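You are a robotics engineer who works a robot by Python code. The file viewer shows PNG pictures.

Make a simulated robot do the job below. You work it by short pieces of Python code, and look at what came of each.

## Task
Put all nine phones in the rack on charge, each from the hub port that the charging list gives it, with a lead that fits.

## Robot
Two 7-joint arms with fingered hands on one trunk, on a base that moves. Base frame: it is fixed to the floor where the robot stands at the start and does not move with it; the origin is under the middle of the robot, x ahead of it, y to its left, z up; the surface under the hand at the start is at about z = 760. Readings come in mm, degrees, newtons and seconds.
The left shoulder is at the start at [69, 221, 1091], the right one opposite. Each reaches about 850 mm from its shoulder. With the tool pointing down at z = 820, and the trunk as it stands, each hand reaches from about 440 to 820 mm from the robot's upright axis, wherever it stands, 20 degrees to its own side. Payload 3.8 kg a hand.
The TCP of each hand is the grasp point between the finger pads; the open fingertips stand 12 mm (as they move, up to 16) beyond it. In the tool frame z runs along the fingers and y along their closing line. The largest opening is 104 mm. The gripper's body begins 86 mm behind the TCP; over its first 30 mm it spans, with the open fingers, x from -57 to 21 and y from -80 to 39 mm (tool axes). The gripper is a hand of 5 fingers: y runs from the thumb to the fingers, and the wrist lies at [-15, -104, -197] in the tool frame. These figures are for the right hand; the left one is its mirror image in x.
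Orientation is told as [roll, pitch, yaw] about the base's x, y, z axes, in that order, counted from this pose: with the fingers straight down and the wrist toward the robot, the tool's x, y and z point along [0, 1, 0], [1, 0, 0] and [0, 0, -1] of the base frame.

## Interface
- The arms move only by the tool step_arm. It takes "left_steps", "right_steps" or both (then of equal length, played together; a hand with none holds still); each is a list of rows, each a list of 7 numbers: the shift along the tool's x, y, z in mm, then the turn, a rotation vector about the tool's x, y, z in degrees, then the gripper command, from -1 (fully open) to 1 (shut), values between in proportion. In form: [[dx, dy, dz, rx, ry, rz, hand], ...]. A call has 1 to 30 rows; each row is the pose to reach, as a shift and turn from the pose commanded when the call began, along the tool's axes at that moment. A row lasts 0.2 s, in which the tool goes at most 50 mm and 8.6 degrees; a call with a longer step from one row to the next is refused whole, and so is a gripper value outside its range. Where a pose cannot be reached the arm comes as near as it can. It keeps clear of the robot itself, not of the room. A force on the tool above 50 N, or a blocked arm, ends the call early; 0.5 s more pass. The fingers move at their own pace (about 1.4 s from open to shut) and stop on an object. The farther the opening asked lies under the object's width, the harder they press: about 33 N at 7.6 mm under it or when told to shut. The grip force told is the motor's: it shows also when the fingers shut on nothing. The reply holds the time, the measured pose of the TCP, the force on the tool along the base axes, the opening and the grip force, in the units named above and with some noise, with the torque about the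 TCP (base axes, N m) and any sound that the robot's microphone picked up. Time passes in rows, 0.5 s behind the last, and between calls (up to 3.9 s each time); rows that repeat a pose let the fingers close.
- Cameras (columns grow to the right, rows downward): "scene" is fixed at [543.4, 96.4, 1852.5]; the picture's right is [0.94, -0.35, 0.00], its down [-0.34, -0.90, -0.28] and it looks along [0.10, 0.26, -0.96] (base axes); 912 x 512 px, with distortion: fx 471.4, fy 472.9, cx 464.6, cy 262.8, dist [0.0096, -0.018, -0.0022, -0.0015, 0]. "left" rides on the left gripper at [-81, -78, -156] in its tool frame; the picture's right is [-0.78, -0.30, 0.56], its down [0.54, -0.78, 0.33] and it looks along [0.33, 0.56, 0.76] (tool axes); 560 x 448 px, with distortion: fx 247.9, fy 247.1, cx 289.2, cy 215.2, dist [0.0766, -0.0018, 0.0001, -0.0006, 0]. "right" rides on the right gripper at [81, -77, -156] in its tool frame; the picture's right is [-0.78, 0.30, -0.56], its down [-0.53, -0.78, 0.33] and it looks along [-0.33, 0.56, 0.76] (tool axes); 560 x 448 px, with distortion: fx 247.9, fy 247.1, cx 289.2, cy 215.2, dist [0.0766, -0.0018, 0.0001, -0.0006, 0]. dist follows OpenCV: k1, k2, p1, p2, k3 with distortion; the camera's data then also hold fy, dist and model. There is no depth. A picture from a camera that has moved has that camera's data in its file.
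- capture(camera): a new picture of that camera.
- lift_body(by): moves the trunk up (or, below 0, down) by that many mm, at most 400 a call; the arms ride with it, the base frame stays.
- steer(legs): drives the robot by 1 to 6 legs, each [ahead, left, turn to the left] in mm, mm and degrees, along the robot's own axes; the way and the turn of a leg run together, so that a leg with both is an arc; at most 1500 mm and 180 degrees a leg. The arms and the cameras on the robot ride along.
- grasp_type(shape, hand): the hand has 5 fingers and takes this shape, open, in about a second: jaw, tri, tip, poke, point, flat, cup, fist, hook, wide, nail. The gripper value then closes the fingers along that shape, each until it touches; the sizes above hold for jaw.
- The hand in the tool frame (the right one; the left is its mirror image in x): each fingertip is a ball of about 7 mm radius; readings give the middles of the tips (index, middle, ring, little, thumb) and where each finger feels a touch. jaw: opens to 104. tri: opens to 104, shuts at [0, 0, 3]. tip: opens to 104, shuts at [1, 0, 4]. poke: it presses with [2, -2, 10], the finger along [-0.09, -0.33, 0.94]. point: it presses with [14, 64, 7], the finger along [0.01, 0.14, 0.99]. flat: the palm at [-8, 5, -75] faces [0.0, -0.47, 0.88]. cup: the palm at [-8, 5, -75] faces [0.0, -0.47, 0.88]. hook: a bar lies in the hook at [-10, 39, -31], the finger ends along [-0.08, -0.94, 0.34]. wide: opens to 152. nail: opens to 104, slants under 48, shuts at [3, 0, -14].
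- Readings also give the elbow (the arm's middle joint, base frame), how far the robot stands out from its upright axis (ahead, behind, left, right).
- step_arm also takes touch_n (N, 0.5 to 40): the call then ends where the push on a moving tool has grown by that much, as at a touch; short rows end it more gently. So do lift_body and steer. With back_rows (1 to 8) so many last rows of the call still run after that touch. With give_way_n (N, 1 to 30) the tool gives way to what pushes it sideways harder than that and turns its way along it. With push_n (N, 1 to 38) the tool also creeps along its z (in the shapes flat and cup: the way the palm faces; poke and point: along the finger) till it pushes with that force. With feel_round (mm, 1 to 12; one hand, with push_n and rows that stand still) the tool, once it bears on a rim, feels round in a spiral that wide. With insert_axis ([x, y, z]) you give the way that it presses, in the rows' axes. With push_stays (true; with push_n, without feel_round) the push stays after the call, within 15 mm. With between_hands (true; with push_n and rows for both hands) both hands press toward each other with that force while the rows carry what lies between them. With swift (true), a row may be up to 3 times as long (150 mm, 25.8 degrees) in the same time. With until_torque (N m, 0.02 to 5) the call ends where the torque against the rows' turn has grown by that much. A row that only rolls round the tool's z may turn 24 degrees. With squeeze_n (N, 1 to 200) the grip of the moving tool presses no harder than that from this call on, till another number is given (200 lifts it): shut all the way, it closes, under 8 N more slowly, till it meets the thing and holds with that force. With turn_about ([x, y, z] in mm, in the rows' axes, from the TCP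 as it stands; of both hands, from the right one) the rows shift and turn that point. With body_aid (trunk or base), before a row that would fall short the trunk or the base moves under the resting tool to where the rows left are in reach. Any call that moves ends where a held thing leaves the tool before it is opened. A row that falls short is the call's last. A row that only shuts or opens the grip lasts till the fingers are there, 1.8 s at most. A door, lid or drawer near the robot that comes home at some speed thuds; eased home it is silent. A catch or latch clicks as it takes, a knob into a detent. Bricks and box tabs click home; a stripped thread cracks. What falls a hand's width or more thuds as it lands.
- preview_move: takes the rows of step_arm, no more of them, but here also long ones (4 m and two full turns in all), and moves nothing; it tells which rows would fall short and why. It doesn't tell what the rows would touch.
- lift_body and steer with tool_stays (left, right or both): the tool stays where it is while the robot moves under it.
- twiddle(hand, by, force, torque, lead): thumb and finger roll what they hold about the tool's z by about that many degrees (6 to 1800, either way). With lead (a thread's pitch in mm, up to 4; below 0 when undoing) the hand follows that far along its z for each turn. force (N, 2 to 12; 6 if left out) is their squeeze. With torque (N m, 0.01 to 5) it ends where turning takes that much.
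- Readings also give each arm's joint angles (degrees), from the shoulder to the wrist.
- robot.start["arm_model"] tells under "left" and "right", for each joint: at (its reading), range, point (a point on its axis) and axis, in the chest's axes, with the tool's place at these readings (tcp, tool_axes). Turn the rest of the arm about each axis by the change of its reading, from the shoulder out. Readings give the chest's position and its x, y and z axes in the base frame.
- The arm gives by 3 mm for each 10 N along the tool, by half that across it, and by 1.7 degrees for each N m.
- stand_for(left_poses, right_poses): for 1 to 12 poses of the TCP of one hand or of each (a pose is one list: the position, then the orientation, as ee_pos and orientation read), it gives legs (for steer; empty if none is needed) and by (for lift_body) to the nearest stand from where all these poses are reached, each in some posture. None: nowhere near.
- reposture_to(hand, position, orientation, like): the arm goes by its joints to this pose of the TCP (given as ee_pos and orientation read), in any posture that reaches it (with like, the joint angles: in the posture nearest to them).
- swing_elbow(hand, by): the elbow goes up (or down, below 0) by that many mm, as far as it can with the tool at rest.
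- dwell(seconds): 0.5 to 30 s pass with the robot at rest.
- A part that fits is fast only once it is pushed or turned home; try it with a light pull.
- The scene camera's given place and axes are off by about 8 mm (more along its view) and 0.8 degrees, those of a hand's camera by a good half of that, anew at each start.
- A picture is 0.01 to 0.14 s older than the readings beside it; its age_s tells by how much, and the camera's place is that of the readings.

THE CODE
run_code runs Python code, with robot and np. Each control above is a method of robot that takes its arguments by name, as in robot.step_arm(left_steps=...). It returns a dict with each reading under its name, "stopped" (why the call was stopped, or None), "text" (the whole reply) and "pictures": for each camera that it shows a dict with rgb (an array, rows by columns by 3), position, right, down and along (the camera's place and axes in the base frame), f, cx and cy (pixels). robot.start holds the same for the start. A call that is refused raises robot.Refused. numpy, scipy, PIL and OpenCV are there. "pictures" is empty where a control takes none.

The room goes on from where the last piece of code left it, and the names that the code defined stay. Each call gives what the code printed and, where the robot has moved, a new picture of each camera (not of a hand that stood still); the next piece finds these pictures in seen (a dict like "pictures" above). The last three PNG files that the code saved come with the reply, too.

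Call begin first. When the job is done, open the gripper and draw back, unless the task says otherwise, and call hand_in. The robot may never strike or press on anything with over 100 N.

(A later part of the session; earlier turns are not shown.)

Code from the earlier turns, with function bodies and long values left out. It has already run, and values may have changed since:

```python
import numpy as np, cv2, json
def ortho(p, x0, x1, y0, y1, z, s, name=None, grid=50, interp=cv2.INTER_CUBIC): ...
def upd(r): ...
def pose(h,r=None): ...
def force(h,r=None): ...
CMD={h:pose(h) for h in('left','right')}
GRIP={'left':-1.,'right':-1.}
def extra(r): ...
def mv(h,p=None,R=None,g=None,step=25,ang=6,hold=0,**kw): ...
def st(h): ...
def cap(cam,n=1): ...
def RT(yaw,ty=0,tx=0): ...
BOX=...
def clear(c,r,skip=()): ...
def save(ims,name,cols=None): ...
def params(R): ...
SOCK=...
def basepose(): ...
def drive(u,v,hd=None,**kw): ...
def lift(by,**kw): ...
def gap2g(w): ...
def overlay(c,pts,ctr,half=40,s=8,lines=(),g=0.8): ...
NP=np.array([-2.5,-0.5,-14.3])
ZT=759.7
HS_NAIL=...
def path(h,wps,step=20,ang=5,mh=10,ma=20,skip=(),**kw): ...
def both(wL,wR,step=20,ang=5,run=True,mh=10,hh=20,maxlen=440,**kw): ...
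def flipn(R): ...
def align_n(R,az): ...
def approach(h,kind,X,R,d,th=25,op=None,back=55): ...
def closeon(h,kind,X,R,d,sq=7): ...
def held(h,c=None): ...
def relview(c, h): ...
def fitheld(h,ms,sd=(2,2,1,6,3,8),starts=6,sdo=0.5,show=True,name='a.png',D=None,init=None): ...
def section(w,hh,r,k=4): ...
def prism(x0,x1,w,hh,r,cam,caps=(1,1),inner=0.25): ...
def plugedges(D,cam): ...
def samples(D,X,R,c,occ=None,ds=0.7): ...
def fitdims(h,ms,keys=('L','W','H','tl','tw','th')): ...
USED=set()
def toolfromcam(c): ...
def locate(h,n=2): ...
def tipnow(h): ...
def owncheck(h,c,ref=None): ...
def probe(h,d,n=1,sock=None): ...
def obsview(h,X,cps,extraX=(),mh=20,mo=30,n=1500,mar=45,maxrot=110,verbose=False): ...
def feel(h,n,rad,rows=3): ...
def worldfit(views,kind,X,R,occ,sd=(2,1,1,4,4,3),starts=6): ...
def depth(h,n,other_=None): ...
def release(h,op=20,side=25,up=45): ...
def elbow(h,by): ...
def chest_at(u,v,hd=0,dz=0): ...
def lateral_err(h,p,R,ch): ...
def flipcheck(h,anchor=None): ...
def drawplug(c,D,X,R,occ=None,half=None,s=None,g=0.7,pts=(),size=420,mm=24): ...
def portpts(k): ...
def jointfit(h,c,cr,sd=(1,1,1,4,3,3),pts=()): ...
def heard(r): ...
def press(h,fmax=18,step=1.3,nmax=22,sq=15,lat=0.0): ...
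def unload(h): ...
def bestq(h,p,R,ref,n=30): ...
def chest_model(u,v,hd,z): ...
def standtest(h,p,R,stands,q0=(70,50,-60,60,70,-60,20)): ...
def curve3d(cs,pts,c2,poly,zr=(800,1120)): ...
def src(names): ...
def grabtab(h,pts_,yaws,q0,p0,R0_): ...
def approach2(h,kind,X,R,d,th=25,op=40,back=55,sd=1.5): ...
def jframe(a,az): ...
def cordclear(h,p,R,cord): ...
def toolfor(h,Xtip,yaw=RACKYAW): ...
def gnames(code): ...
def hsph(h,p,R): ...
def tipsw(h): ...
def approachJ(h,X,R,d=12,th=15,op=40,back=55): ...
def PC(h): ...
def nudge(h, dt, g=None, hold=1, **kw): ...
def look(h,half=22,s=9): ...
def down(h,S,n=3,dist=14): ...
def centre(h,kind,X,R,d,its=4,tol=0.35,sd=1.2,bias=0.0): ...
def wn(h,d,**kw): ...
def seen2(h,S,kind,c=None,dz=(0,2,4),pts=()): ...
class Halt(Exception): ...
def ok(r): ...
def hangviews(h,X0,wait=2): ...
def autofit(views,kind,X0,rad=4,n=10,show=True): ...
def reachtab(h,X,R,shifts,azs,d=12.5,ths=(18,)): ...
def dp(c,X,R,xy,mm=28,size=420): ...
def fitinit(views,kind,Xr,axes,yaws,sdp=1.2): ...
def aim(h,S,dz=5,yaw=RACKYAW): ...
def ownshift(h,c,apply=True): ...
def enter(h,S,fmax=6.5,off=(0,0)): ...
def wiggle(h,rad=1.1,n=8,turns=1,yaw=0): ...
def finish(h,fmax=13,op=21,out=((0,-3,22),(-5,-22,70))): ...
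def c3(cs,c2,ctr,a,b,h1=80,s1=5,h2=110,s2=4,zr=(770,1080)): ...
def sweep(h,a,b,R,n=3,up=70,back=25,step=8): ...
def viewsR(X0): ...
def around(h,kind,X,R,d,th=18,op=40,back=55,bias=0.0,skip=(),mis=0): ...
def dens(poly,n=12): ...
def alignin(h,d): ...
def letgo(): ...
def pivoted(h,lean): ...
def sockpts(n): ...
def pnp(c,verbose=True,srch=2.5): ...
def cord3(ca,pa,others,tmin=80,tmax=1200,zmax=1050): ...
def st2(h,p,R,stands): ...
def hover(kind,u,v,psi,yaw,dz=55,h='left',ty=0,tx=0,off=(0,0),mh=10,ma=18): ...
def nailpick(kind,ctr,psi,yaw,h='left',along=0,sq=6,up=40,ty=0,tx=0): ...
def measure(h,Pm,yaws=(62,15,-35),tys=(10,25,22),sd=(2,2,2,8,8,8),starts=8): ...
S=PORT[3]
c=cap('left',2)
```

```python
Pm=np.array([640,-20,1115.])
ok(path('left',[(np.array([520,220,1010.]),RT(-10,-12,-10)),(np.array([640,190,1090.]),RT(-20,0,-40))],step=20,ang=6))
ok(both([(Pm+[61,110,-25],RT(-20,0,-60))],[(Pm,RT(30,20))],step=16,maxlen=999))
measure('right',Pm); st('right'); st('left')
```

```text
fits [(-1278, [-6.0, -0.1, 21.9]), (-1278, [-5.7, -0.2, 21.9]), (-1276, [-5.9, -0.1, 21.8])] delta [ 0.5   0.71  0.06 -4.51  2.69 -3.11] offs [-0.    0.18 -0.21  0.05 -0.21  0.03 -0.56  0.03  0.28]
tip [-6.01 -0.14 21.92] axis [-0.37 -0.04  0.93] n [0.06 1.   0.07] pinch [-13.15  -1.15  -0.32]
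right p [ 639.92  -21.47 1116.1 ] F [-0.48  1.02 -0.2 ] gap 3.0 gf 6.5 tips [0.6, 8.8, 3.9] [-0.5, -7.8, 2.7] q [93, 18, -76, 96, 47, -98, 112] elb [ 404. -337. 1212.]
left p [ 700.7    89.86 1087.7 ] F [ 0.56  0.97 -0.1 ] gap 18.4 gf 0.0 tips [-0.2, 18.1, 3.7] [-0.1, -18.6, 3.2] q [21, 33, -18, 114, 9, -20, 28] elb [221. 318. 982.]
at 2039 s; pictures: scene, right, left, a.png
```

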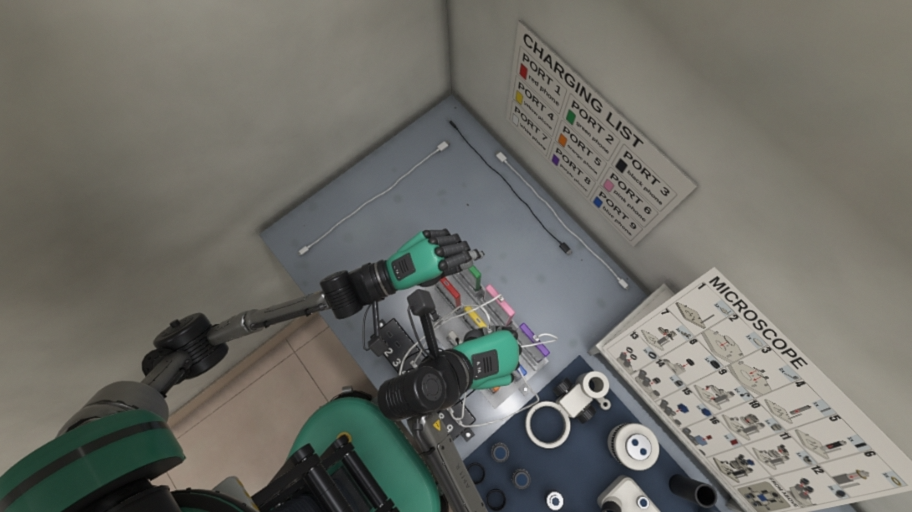

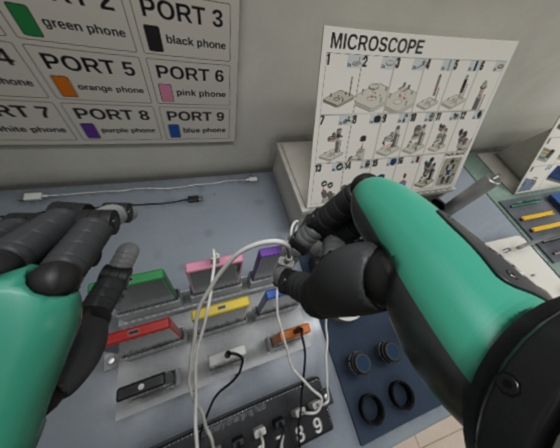

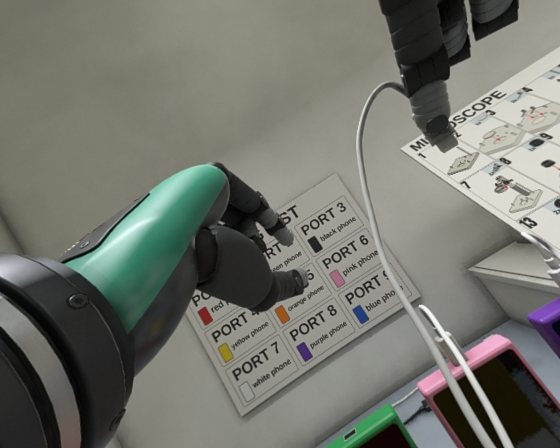

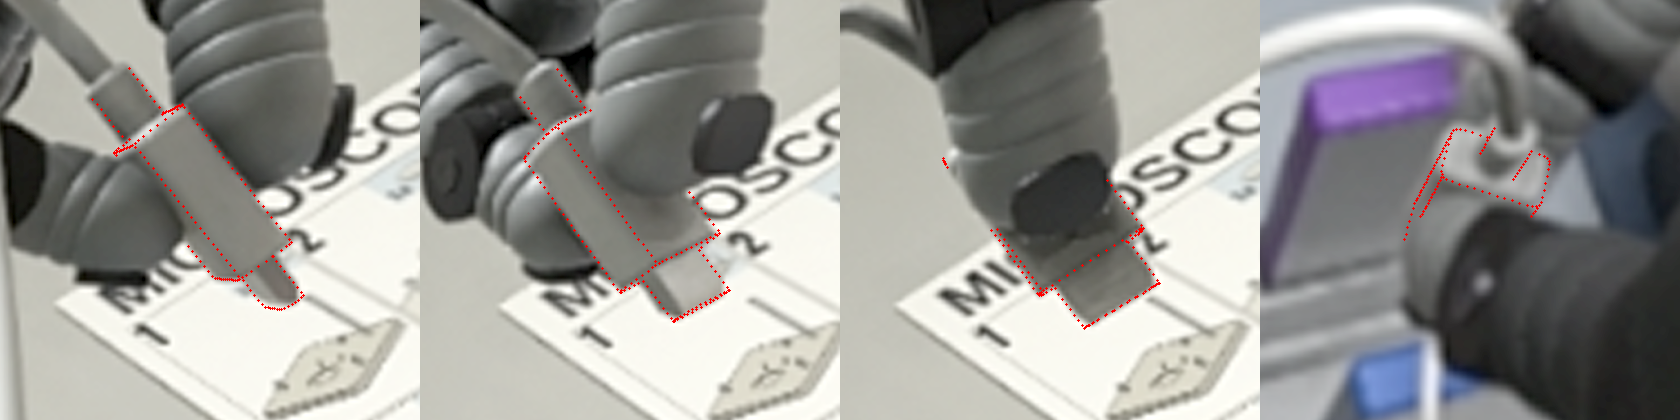

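```python
S=SOCK['yellow']
for off in ([0,-10,60],[0,0,8],[0,0,-6.4]):
    p,R=toolfor('right',S+off); print(off,p.round(1),params(R).round(1),clear(*hsph('right',p,R)),clear(*hsph('right',p,R),skip=('row2',)))
ok(path('left',[(np.array([640,300,1120.]),RT(-35,-10,-20))],step=22,ang=6))
r=path('right',[toolfor('right',S+o) for o in ([-8,-14,100],[-4,-10,40],[0,0,12])],step=10,mh=5,skip=('row2',),touch_n=5); print(r and r['stopped']); st('right')
if r is not None and not r['stopped']:
    c=aim('right',S); ims=ownshift('right',c)
    save(ims+[overlay(c,[S,tipnow('right')],S,40,5,g=0.6)],'a.png')
```

```text
[0, -10, 60] [ 660.6   11.5 1006.6] [-3.2 21.4 -2.8] (35.0, 'ppink', 0) (35.0, 'ppink', 0)
[0, 0, 8] [660.6  21.5 954.6] [-3.2 21.4 -2.8] (14.0, 'ppink', 2) (14.0, 'ppink', 2)
[0, 0, -6.4] [660.6  21.5 940.2] [-3.2 21.4 -2.8] (10.0, 'row2', 5) (13.4, 'ppink', 2)
None
right p [659.28  21.94 956.8 ] F [0.51 0.24 0.1 ] gap 3.0 gf 7.0 tips [0.6, 8.8, 3.9] [-0.5, -7.8, 2.7] q [80, 20, -85, 90, 40, -62, 89] elb [ 395. -352. 1140.]
pnp ['red', 'green'] [-0.43  0.15 -0.59  0.02  0.01  0.02] rms 0.05
tip-sock [-0.42  0.85  4.2 ]
own view: ref [-0.    0.68  0.44  0.2  -0.    1.11] now [-0.    0.48  0.17  0.46  0.    1.07]
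at 2050 s; pictures: scene, right, left, a.png
```

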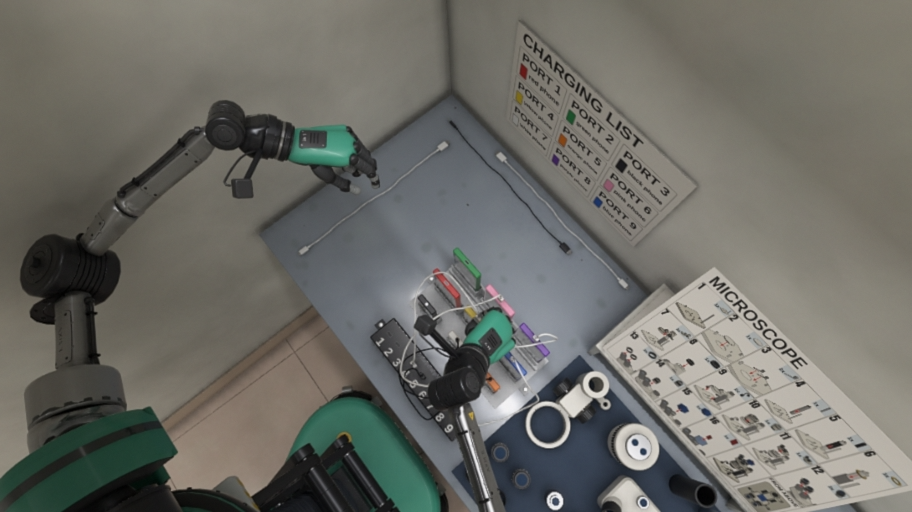

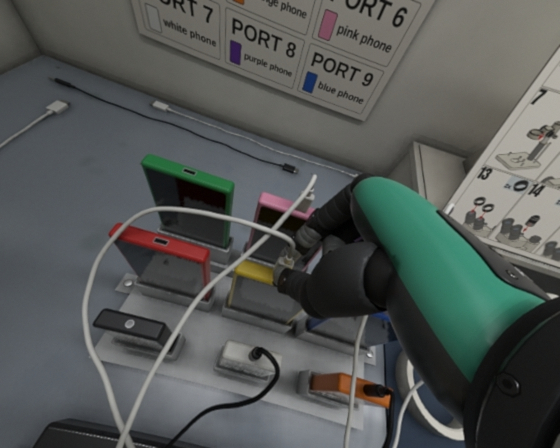

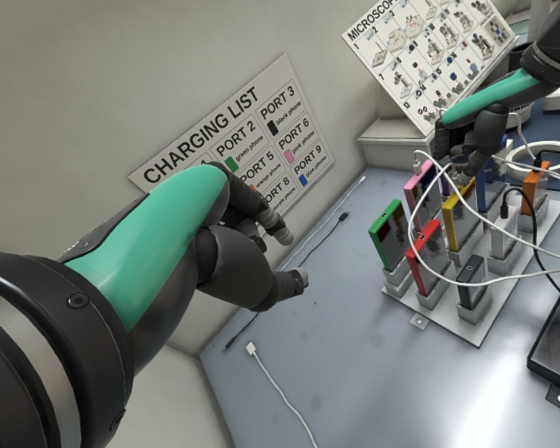

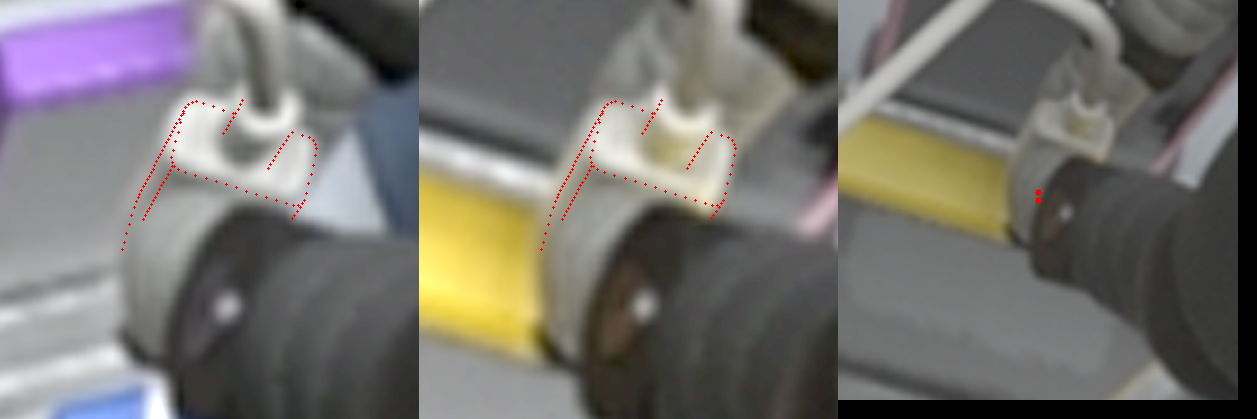

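```python
e,c=enter('right',S,fmax=6); save([overlay(c,[S,tipnow('right')],S,40,5,g=0.6)],'a.png')
```

```text
pnp ['red', 'green'] [-0.31 -0.79 -0.74  0.05 -0.02 -0.01] rms 0.11
at [-0.08 -0.25  2.8 ]
pnp ['red', 'green'] [-0.25  0.06 -0.76  0.03  0.01 -0.  ] rms 0.09
[(949.7, -0.9), (948.2, -0.3), (947.3, 1.3), (946.3, 2.7), (945.8, 3.2), (943.9, 3.5), (944.4, 5.9), (943.9, 6.2)] F [-0.57 -1.28  6.2 ] tip-sock [-0.17 -0.7  -3.21]
at 2055 s; pictures: scene, right, a.png
```

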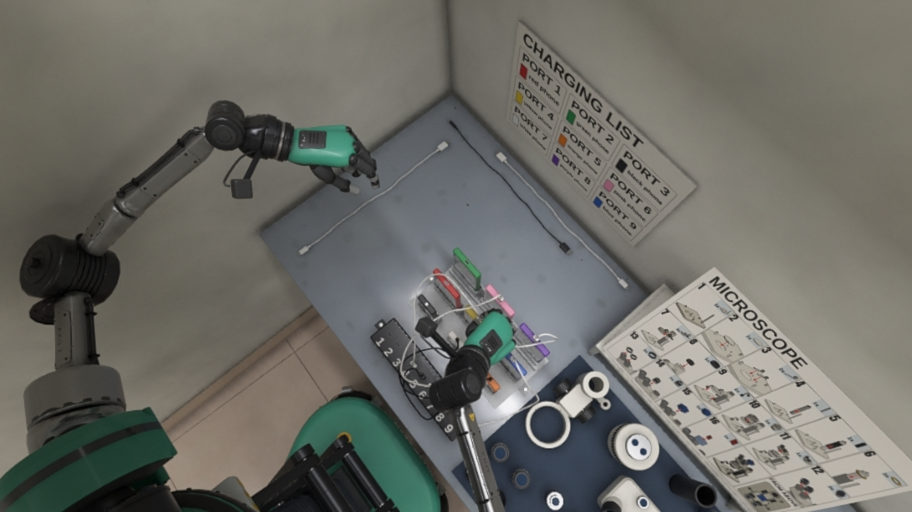

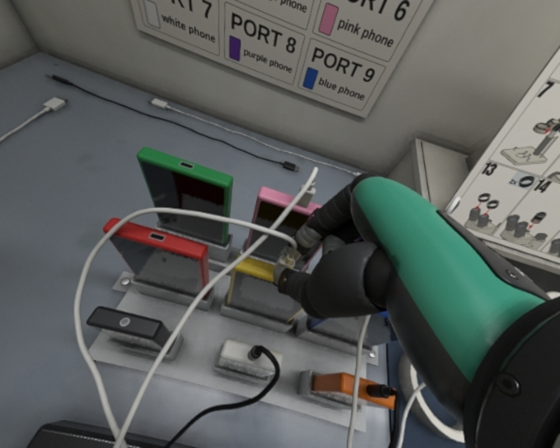

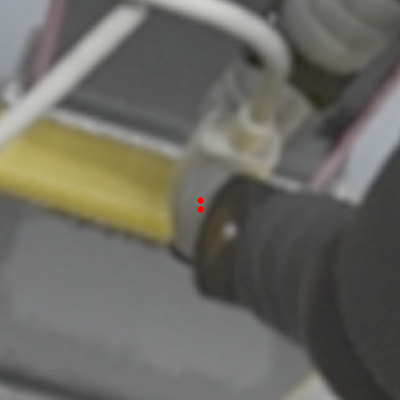

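```python
sn=press('right',fmax=13.5,sq=14,step=1.5,lat=-0.1); c=locate('right'); print(tipnow('right')-S); save([overlay(c,[S,tipnow('right')],S,40,5,g=0.6)],'a.png')
```

```text
[(943.1, 8.0), (942.9, 9.7), (942.6, 10.4), (941.9, 11.0), (939.1, 10.1, 'heard: snap')] F [-0.32  0.01 10.1 ] tips [1.6, 8.2, 4.1] [-0.5, -7.3, 2.4] None
pnp ['red', 'green'] [-0.11  0.06 -0.12  0.02  0.   -0.02] rms 0.08
[ 0.36 -0.84 -8.58]
at 2059 s; pictures: scene, right, a.png
```

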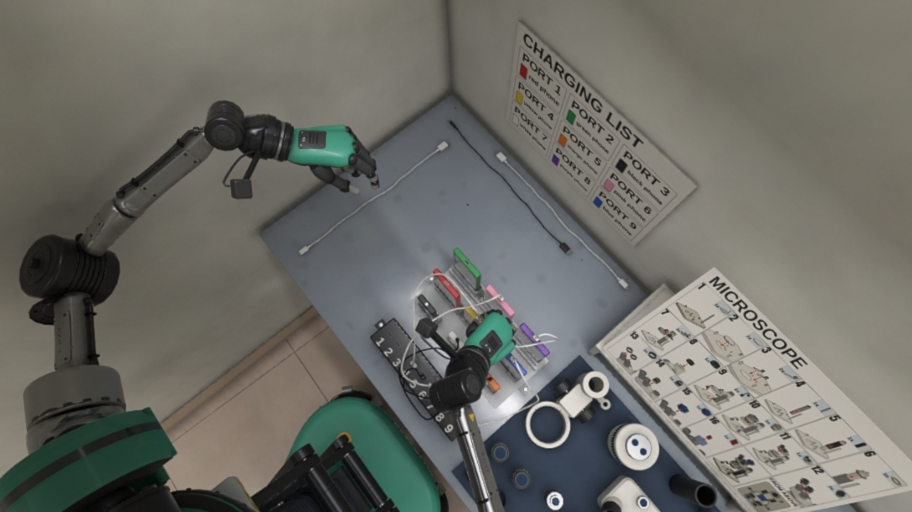

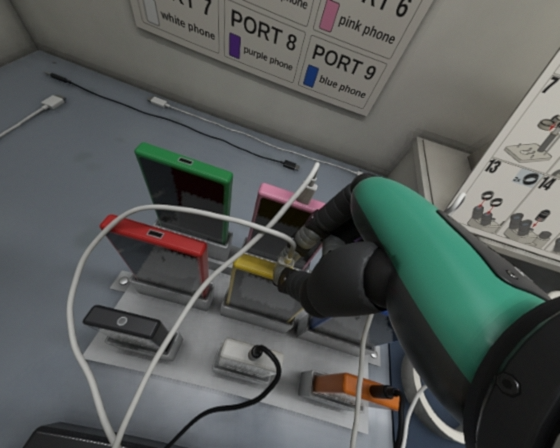

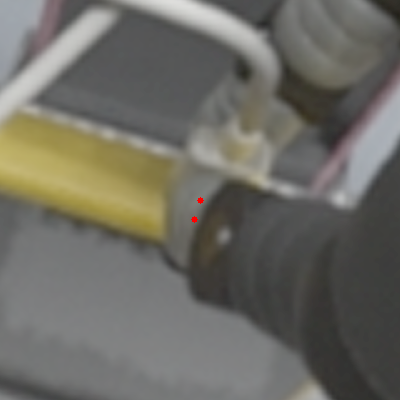

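```python
r=finish('right',fmax=11,op=19,out=((-2,-10,8),(-8,-32,40),(-20,-55,120))); BOX['pyellow']=([657,17,900],[667,31,953]); USED.add('yellow'); st('right')
cr=cap('right',2); cl=cap('left',2); cs=cap('scene',2); Xc=np.array([600,90,900.])
save([overlay(cr,[],S+[0,0,10],40,6,g=0.7),overlay(cs,[],Xc,80,3,g=0.7),overlay(cl,[],Xc,120,2,g=0.6),overlay(cr,[],Xc,160,1.5,g=0.6)],'a.png')
```

```text
last push [-0.47  0.17 11.4 ]
F [ 0.28 -0.1   1.1 ]
retreat None [ 0.95 -0.02 -0.1 ]
right p [ 640.7   -34.71 1059.6 ] F [ 0.95 -0.02 -0.1 ] gap 17.2 gf 0.1 tips [-0.5, 17.0, 4.0] [0.2, -18.5, 3.0] q [87, 31, -78, 102, 51, -70, 84] elb [ 383. -407. 1182.]
at 2068 s; pictures: scene, right, a.png
```

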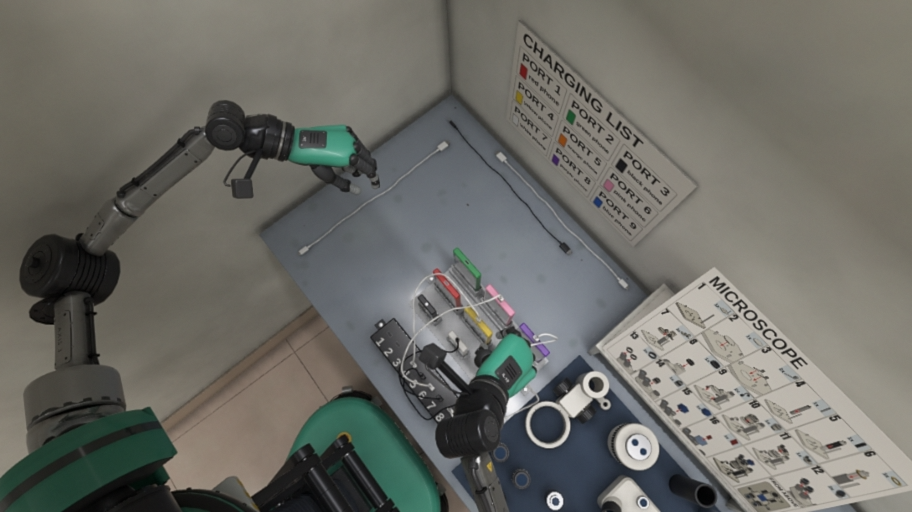

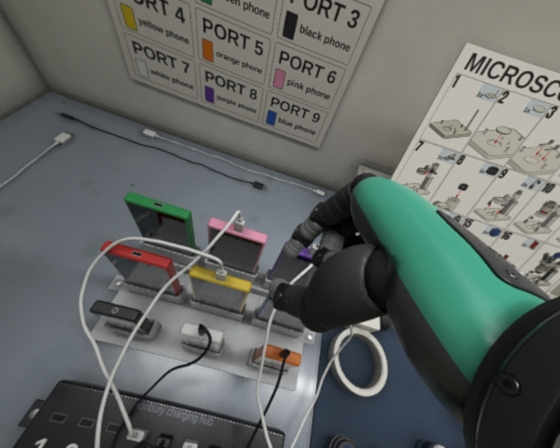

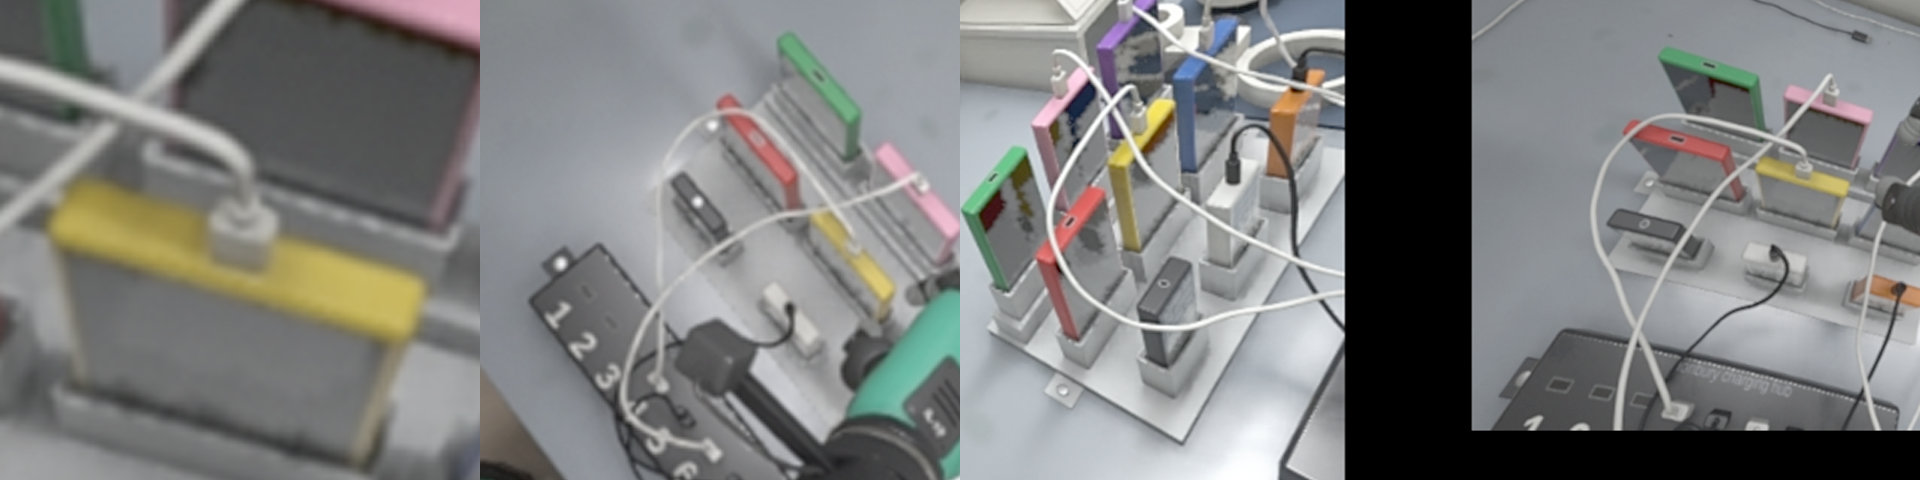

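```python
ok(path('right',[(np.array([580,-200,1180.]),RT(20,15,-15)),(np.array([540,-290,1250.]),RT(30,10,-20))],step=22,ang=6))
ok(path('left',[(np.array([640,320,1110.]),RT(-25,0,-10))],step=22,ang=6))
upd(robot.grasp_type(shape='nail',hand='left')); GRIP['left']=-1; mv('left',g=gap2g(18)); st('left'); st('right')
r=lift(-190); st('left'); st('right')
ok(r); r=drive(175,-42); st('left'); st('right')
for yaw,ty,tx in ((7,5,-6),(10,6,-8),(14,6,-6)):
    R=RT(yaw,ty,tx); p=np.array([966,482,ZT])-R@NP; print((yaw,ty,tx),p.round(),clear(*hsph('left',p,R),skip=('table',)),clear(*hsph('left',p,R),skip=('table','bwall')))
    st2('left',p,R,[(175,-42,-15,1010),(175,0,-15,1010),(175,20,-18,1010),(190,0,-22,1010)])
```

```text
left p [ 640.92  320.4  1110.3 ] F [ 1.04 -0.05 -0.5 ] gap 17.7 gf 0.0 tips [-3.0, 16.0, -14.1] [-2.8, -16.9, -14.9] q [61, 75, -38, 94, 91, -63, -11] elb [ 216.  443. 1181.]
right p [ 540.89 -290.32 1247.9 ] F [0.48 0.15 0.6 ] gap 17.2 gf 0.1 tips [-0.5, 17.0, 4.0] [0.2, -18.5, 3.0] q [91, 83, -54, 118, 104, -61, 14] elb [ 175. -563. 1228.]
chest [ 153.81  -54.86 1009.8 ] pitch 19.226293857753706 [-95.0, 361.0] None
left p [639.5  320.59 922.3 ] F [0.48 0.15 1.  ] gap 17.7 gf 0.1 tips [-3.0, 16.0, -14.1] [-3.5, -15.8, -15.6] q [50, 98, -19, 109, 108, -53, -10] elb [ 205.  454. 1038.]
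right p [ 538.81 -290.22 1059.5 ] F [-0.32  0.01  0.9 ] gap 17.2 gf 0.0 tips [-0.5, 17.0, 4.0] [0.2, -18.5, 3.0] q [79, 96, -19, 126, 116, -62, 15] elb [ 182. -569. 1030.]
base (array([171.75, -40.36]), -0.5) None 
left p [725.78 331.66 919.4 ] F [-0.01  1.17  0.5 ] gap 17.7 gf 0.0 tips [-3.0, 16.0, -14.1] [-3.5, -15.8, -15.6] q [50, 98, -19, 109, 108, -53, -10] elb [ 289.  468. 1038.]
right p [ 627.48 -278.1  1058.1 ] F [ 0.67  0.4  -0.3 ] gap 17.2 gf 0.1 tips [-0.5, 17.0, 4.0] [0.2, -18.5, 3.0] q [79, 96, -20, 126, 116, -62, 15] elb [ 271. -558. 1026.]
(7, 5, -6) [968. 486. 746.] (1.6, 'bwall', 2) (22.5, 'lwall', 19)
   (175, -42, -15, 1010) 4 [(6, [-60, 140, -29, 31, -126, -34, -53], (43.7, 'lwall', 11), [585.0, 284.0, 1017.0])]
   (175, 0, -15, 1010) 7 [(45, [78, 25, 52, 47, -13, -64, -39], (43.5, 'lwall', 11), [587.0, 268.0, 888.0])]
   (175, 20, -18, 1010) 9 [(27, [-39, 119, 13, 55, 129, -21, -1], (43.5, 'lwall', 11), [547.0, 397.0, 1053.0])]
   (190, 0, -22, 1010) 6 [(22, [-44, 98, 42, 58, 95, -33, 5], (43.4, 'lwall', 11), [529.0, 411.0, 1007.0])]
(10, 6, -8) [968. 486. 746.] (2.7, 'bwall', 2) (23.5, 'lwall', 18)
   (175, -42, -15, 1010) 9 [(7, [-59, 118, 40, 39, 126, -27, -10], (53.6, 'lwall', 11), [542.0, 346.0, 1011.0])]
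   (175, 0, -15, 1010) 5 [(22, [-44, 124, 13, 52, 132, -19, 1], (53.4, 'lwall', 11), [547.0, 375.0, 1052.0])]
   (175, 20, -18, 1010) 6 [(56, [52, 61, -11, 58, 46, -54, 5], (53.3, 'lwall', 11), [516.0, 408.0, 895.0])]
   (190, 0, -22, 1010) 5 [(23, [126, 29, 124, 62, -78, -35, -81], (53.4, 'lwall', 11), [645.0, 229.0, 1058.0])]
(14, 6, -6) [967. 486. 746.] (2.2, 'bwall', 2) (22.6, 'lwall', 18)
   (175, -42, -15, 1010) 6 [(5, [-61, 119, 44, 37, 117, -31, 0], (61.3, 'lwall', 11), [547.0, 341.0, 1008.0])]
   (175, 0, -15, 1010) 7 [(48, [64, 56, -17, 50, 41, -56, 5], (61.2, 'lwall', 11), [528.0, 379.0, 900.0])]
   (175, 20, -18, 1010) 7 [(24, [-42, 115, 25, 57, 98, -28, 26], (61.2, 'lwall', 11), [540.0, 406.0, 1043.0])]
   (190, 0, -22, 1010) 8 [(59, [37, 70, -2, 61, 51, -54, 11], (61.1, 'lwall', 11), [523.0, 399.0, 911.0])]
at 2080 s; pictures: scene, right, left
```

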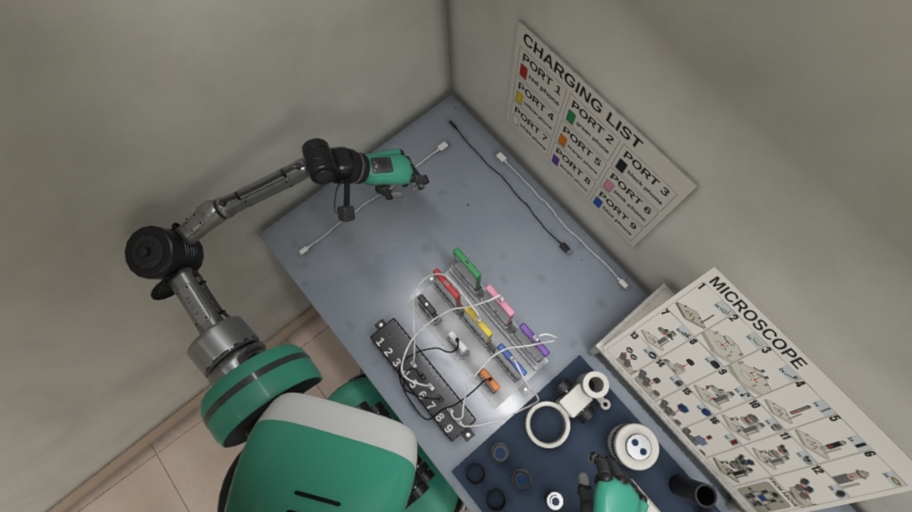

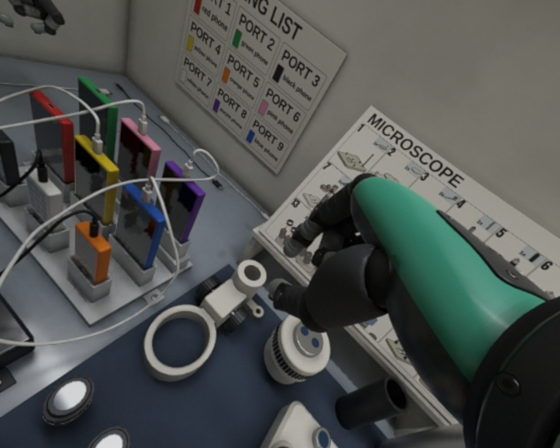

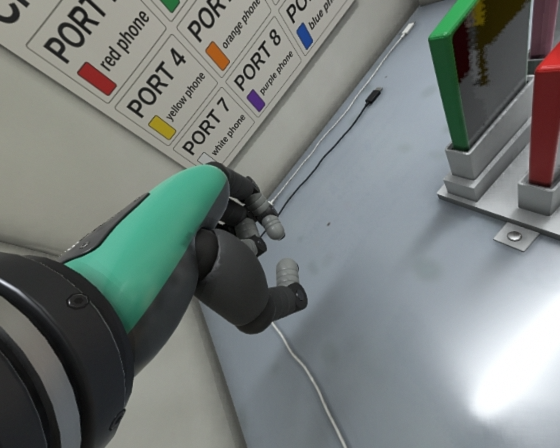

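```python
elbow('left',-110)
ok(path('left',[(np.array([850,400,860.]),RT(8,5,-6))],step=18)); st('left')
r=upd(robot.steer(legs=[[0,0,-18]],tool_stays='left')); 
for h in CMD: CMD[h]=pose(h)
print(basepose(),r['stopped'],extra(r)[:200]); st('left'); st('right')
ok(r); r=drive(178,8,tool_stays='left'); st('left'); st('right')
```

```text
left hand out of reach, approached as far as the arm can: row 1 None
left p [723.28 333.29 918.6 ] F [-0.81  0.71 -2.5 ] gap 17.9 gf 0.1 tips [-3.0, 16.0, -14.1] [-3.6, -16.9, -14.8] q [84, 93, -47, 109, 104, -59, -8] elb [301. 466. 999.]
left p [851.54 399.   861.3 ] F [-0.11  0.89 -0.1 ] gap 17.9 gf 0.1 tips [-3.0, 16.0, -14.1] [-3.2, -16.2, -14.9] q [88, 66, -50, 86, 59, -70, 22] elb [419. 434. 950.]
(array([173.93, -40.18]), -18.3) None 
left p [849.89 401.51 862.2 ] F [-0.07 -0.19 -0.2 ] gap 17.9 gf 0.0 tips [-3.0, 16.0, -14.1] [-3.2, -16.2, -14.9] q [79, 105, -56, 96, 77, -54, 24] elb [ 397.  418. 1026.]
right p [ 531.51 -404.33 1058.5 ] F [0.27 0.75 0.1 ] gap 17.2 gf 0.0 tips [-0.5, 17.0, 4.0] [0.2, -18.5, 3.0] q [81, 93, -17, 125, 115, -66, 17] elb [ 125. -564. 1013.]
base (array([179.46,   2.55]), -18.2) None 
left p [850.2  401.18 862.4 ] F [ 0.19 -1.55  0.1 ] gap 17.9 gf 0.0 tips [-3.0, 16.0, -14.1] [-3.2, -16.2, -14.9] q [78, 104, -54, 103, 72, -58, 33] elb [ 407.  465. 1025.]
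right p [ 535.95 -358.13 1058.4 ] F [-0.75  0.27  0.7 ] gap 17.2 gf 0.0 tips [-0.5, 17.0, 4.0] [0.2, -18.5, 3.0] q [81, 93, -17, 125, 115, -66, 17] elb [ 129. -519. 1011.]
at 2090 s; pictures: scene, right, left
```

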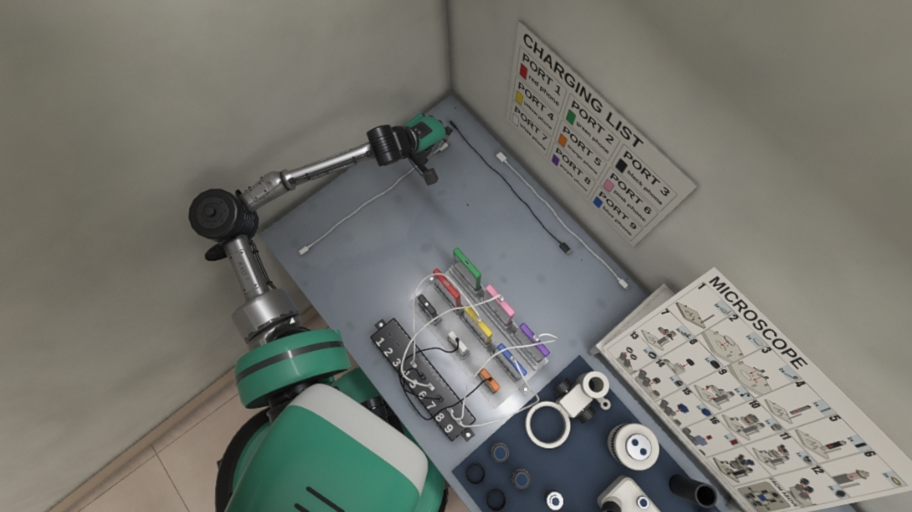

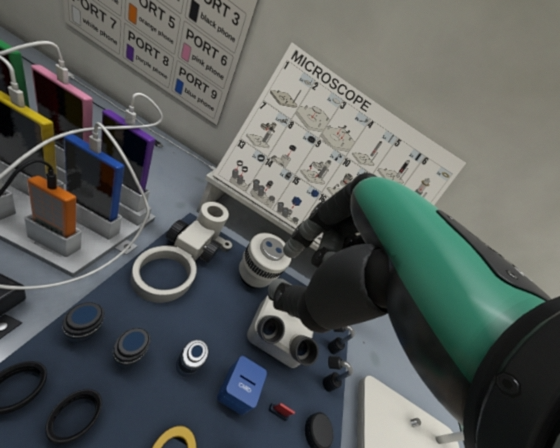

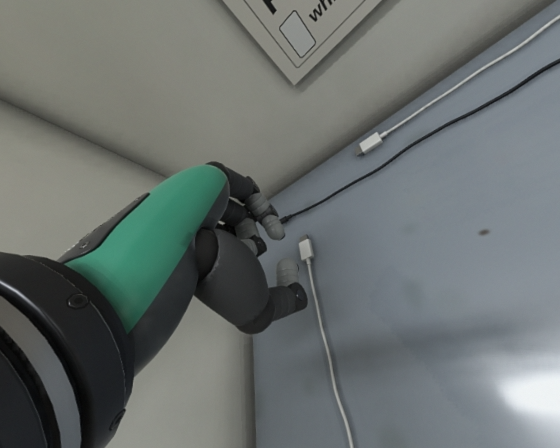

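```python
res=hover('J',966,482,90,8,ty=5,tx=-7,dz=45,off=(-12,-8),mh=6,ma=15); print(res)
c=cap('left',2); ortho(c,930,1040,440,540,760,6,'b.png',grid=10); print(HS_NAIL[:6])
```

```text
plug centre [965.59 480.93 763.3 ] psi 88.1 score 1.29
left p [954.16 479.73 791.6 ] F [ 0.06 -0.13  0.9 ] gap 17.9 gf 0.0 tips [-3.0, 16.0, -14.1] [-3.2, -16.2, -14.9] q [77, 81, -52, 65, 71, -50, 10] elb [502. 432. 962.]
(array([965.59, 480.93, 763.3 ]), np.float64(88.13546296053003))
[[  2.5  18.  -14.3   7. ]
 [  3.   36.  -15.5   7. ]
 [  3.   50.  -37.    8.5]
 [  4.   40.  -60.    9. ]
 [  5.   30.  -85.   11. ]
 [  2.5 -19.  -14.3   7.5]]
at 2093 s; pictures: scene, left, a.png, b.png
```

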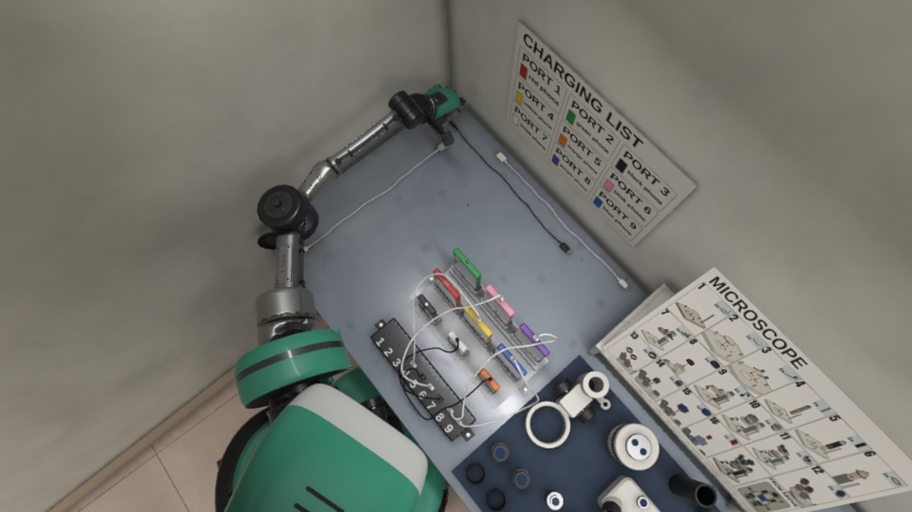

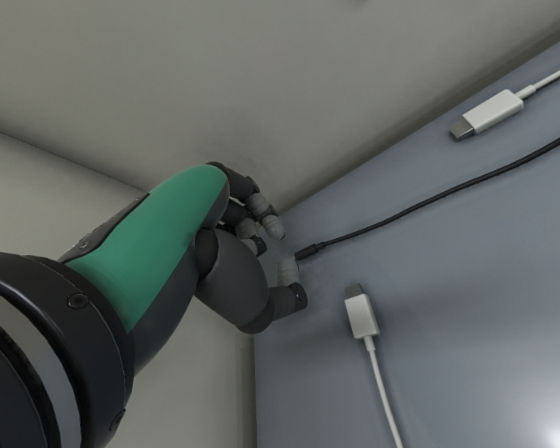

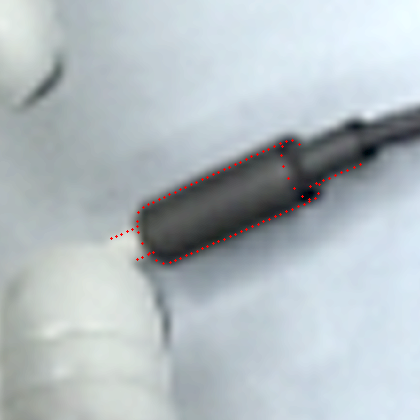

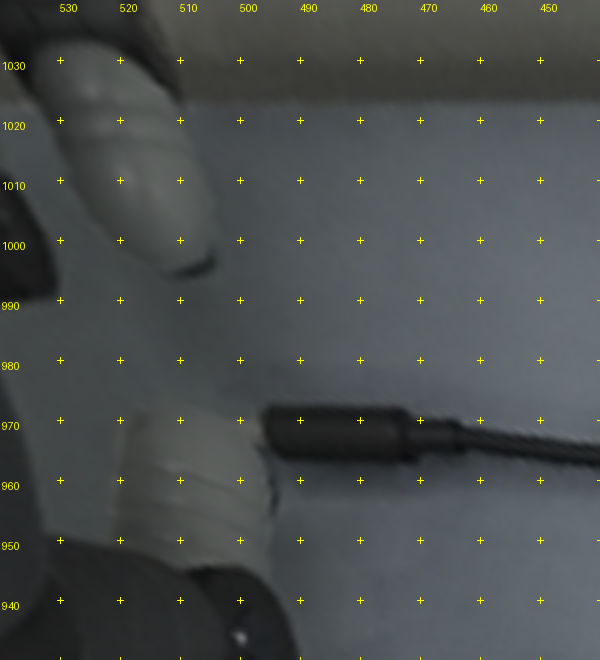

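```python
ctr,psi=res; R=RT(7,5,-4); X=ctr+[-2.5,0,0]
r=mv('left',np.r_[X[:2],ZT+22]-R@NP,R,step=5,touch_n=3); print(r['stopped'],force('left'))
if not r['stopped']: r=nailpick('J',X,psi,7,ty=5,tx=-4,along=0,up=30)
```

```text
None [-0.79  0.18 -0.2 ]
touch z 753.4999999999999 gap 4.2
left p [965.86 485.11 781.7 ] F [-0.2  -0.25 -0.3 ] gap 3.5 gf 5.8 tips [-3.8, 7.6, -13.1] [-3.8, -10.5, -16.2] q [80, 75, -50, 56, 71, -54, 3] elb [521. 413. 952.]
at 2101 s; pictures: scene, left, a.png
```

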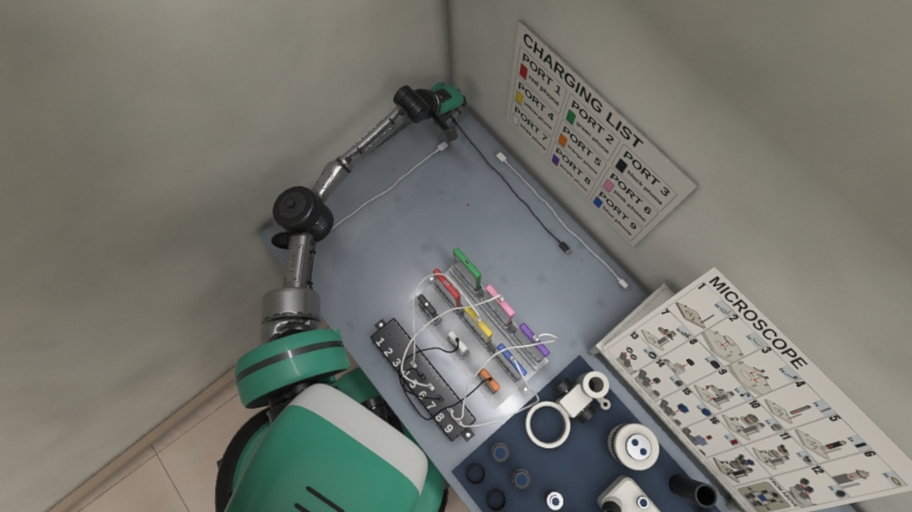

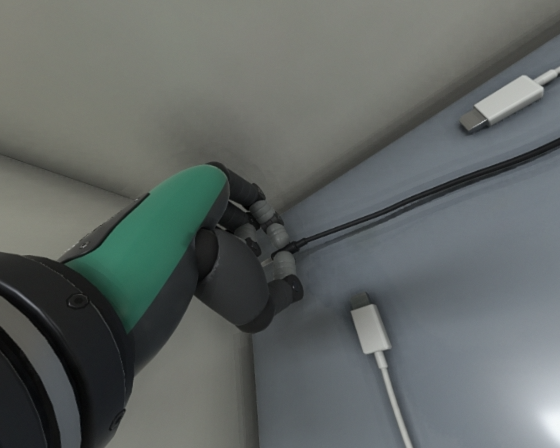

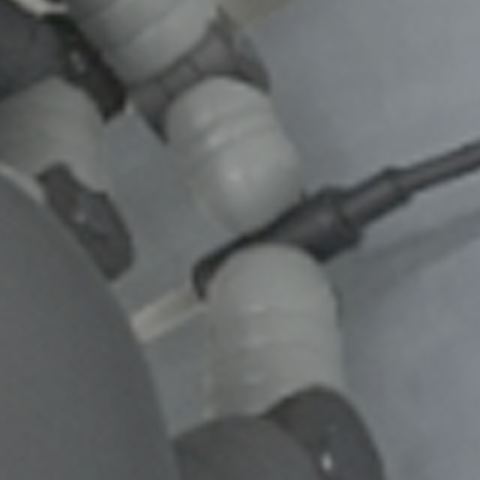

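```python
ok(path('left',[(np.array([935,455,830.]),RT(7,6,-8)),(np.array([880,405,900.]),RT(5,8,-14))],step=12,ang=4,mh=2,ma=15)); st('left')
r=drive(176,-50,tool_stays='left'); ok(r)
r=upd(robot.steer(legs=[[0,0,18]],tool_stays='left'))
for h in CMD: CMD[h]=pose(h)
print(basepose(),r['stopped'],extra(r)[:200]); st('left'); st('right')
ok(r); ok(path('left',[(np.array([840,410,930.]),RT(0,10,-20))],step=12,ang=4))
r=lift(195); st('left'); st('right')
```

```text
left p [880.57 404.12 900.4 ] F [ 0.51 -1.24 -0.5 ] gap 3.4 gf 6.2 tips [-5.0, 6.3, -13.2] [-3.8, -10.5, -16.2] q [77, 103, -49, 101, 69, -53, 29] elb [ 413.  464. 1026.]
base (array([175.33, -50.24]), -18.3) None 
(array([174.57, -47.32]), 0.3000000000000007) None 
left p [878.75 404.98 900.4 ] F [-0.23  0.83 -0.1 ] gap 2.2 gf 5.9 tips [-3.9, 6.6, -13.4] [-3.4, -11.5, -14.4] q [87, 64, -44, 84, 55, -66, 15] elb [429. 423. 944.]
right p [ 628.25 -280.71 1058.9 ] F [-0.28  0.1  -0.2 ] gap 17.2 gf 0.0 tips [-0.5, 17.0, 4.0] [0.2, -18.5, 3.0] q [81, 93, -17, 125, 115, -66, 17] elb [ 290. -561. 1015.]
chest [ 170.    -47.91 1210.5 ] pitch 4.732280378958207 [-282.0, 175.0] None
left p [ 840.98  409.26 1121.8 ] F [1.31 0.38 0.  ] gap 2.1 gf 5.8 tips [-3.9, 6.6, -13.4] [-2.3, -10.5, -14.9] q [62, 54, -27, 78, 49, -61, 0] elb [ 378.  403. 1131.]
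right p [ 629.71 -279.   1253.6 ] F [0.64 0.3  1.1 ] gap 17.2 gf 0.0 tips [-0.5, 17.0, 4.0] [0.2, -18.5, 3.0] q [61, 70, -15, 117, 95, -75, 16] elb [ 311. -541. 1172.]
at 2115 s; pictures: scene, right, left
```

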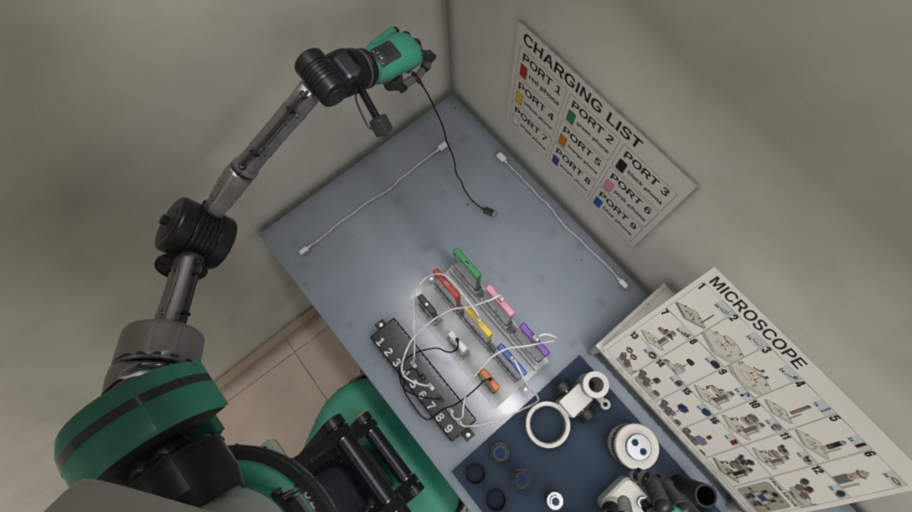

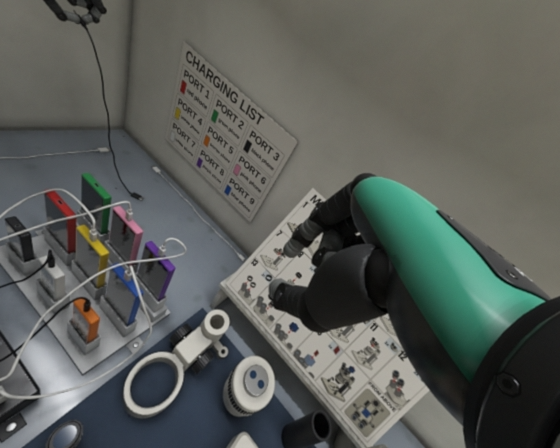

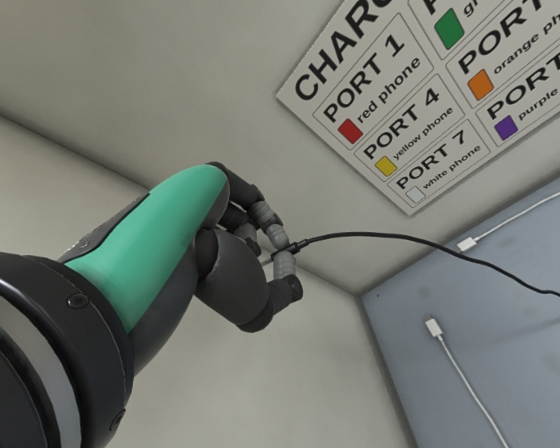

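```python
ok(path('left',[(np.array([825,380,1190.]),RT(0,10,-25))],step=8,ang=4)); upd(robot.dwell(seconds=2))
ok(path('left',[(np.array([700,340,1300.]),RT(0,10,-30))],step=12,ang=4))
r=drive(88,-54,0); st('left')
ok(path('left',[(np.array([560,280,1335.]),RT(0,10,-32)),(np.array([505,225,1345.]),RT(0,10,-35))],step=12,ang=4)); st('left')
mv('right',g=gap2g(36))
ok(path('right',[(np.array([520,-150,1150.]),RT(25,15,-5)),(np.array([490,10,1080.]),RT(20,20))],step=22,ang=6)); st('right')
upd(robot.dwell(seconds=6))
```

```text
base (array([ 88.66, -53.2 ]), 0.10000000000000142) None 
left p [ 614.54  336.33 1299.9 ] F [ 0.22  0.03 -0.6 ] gap 2.1 gf 6.6 tips [-3.9, 6.6, -13.4] [-2.3, -10.5, -14.9] q [64, 68, -13, 110, 58, -80, 15] elb [ 234.  439. 1172.]
left p [ 503.26  225.77 1347.2 ] F [-0.11  0.57 -0.3 ] gap 0.8 gf 5.4 tips [-3.9, 6.6, -13.4] [-2.3, -10.5, -14.9] q [77, 65, -14, 132, 60, -100, 34] elb [ 253.  428. 1196.]
right p [ 490.35   10.52 1080.1 ] F [-0.09  0.03  0.  ] gap 32.4 gf 0.2 tips [-0.1, 24.7, 3.8] [-0.1, -26.1, 2.1] q [69, 28, -57, 123, 54, -86, 67] elb [ 373. -386. 1109.]
at 2140 s; pictures: scene, right, left
```

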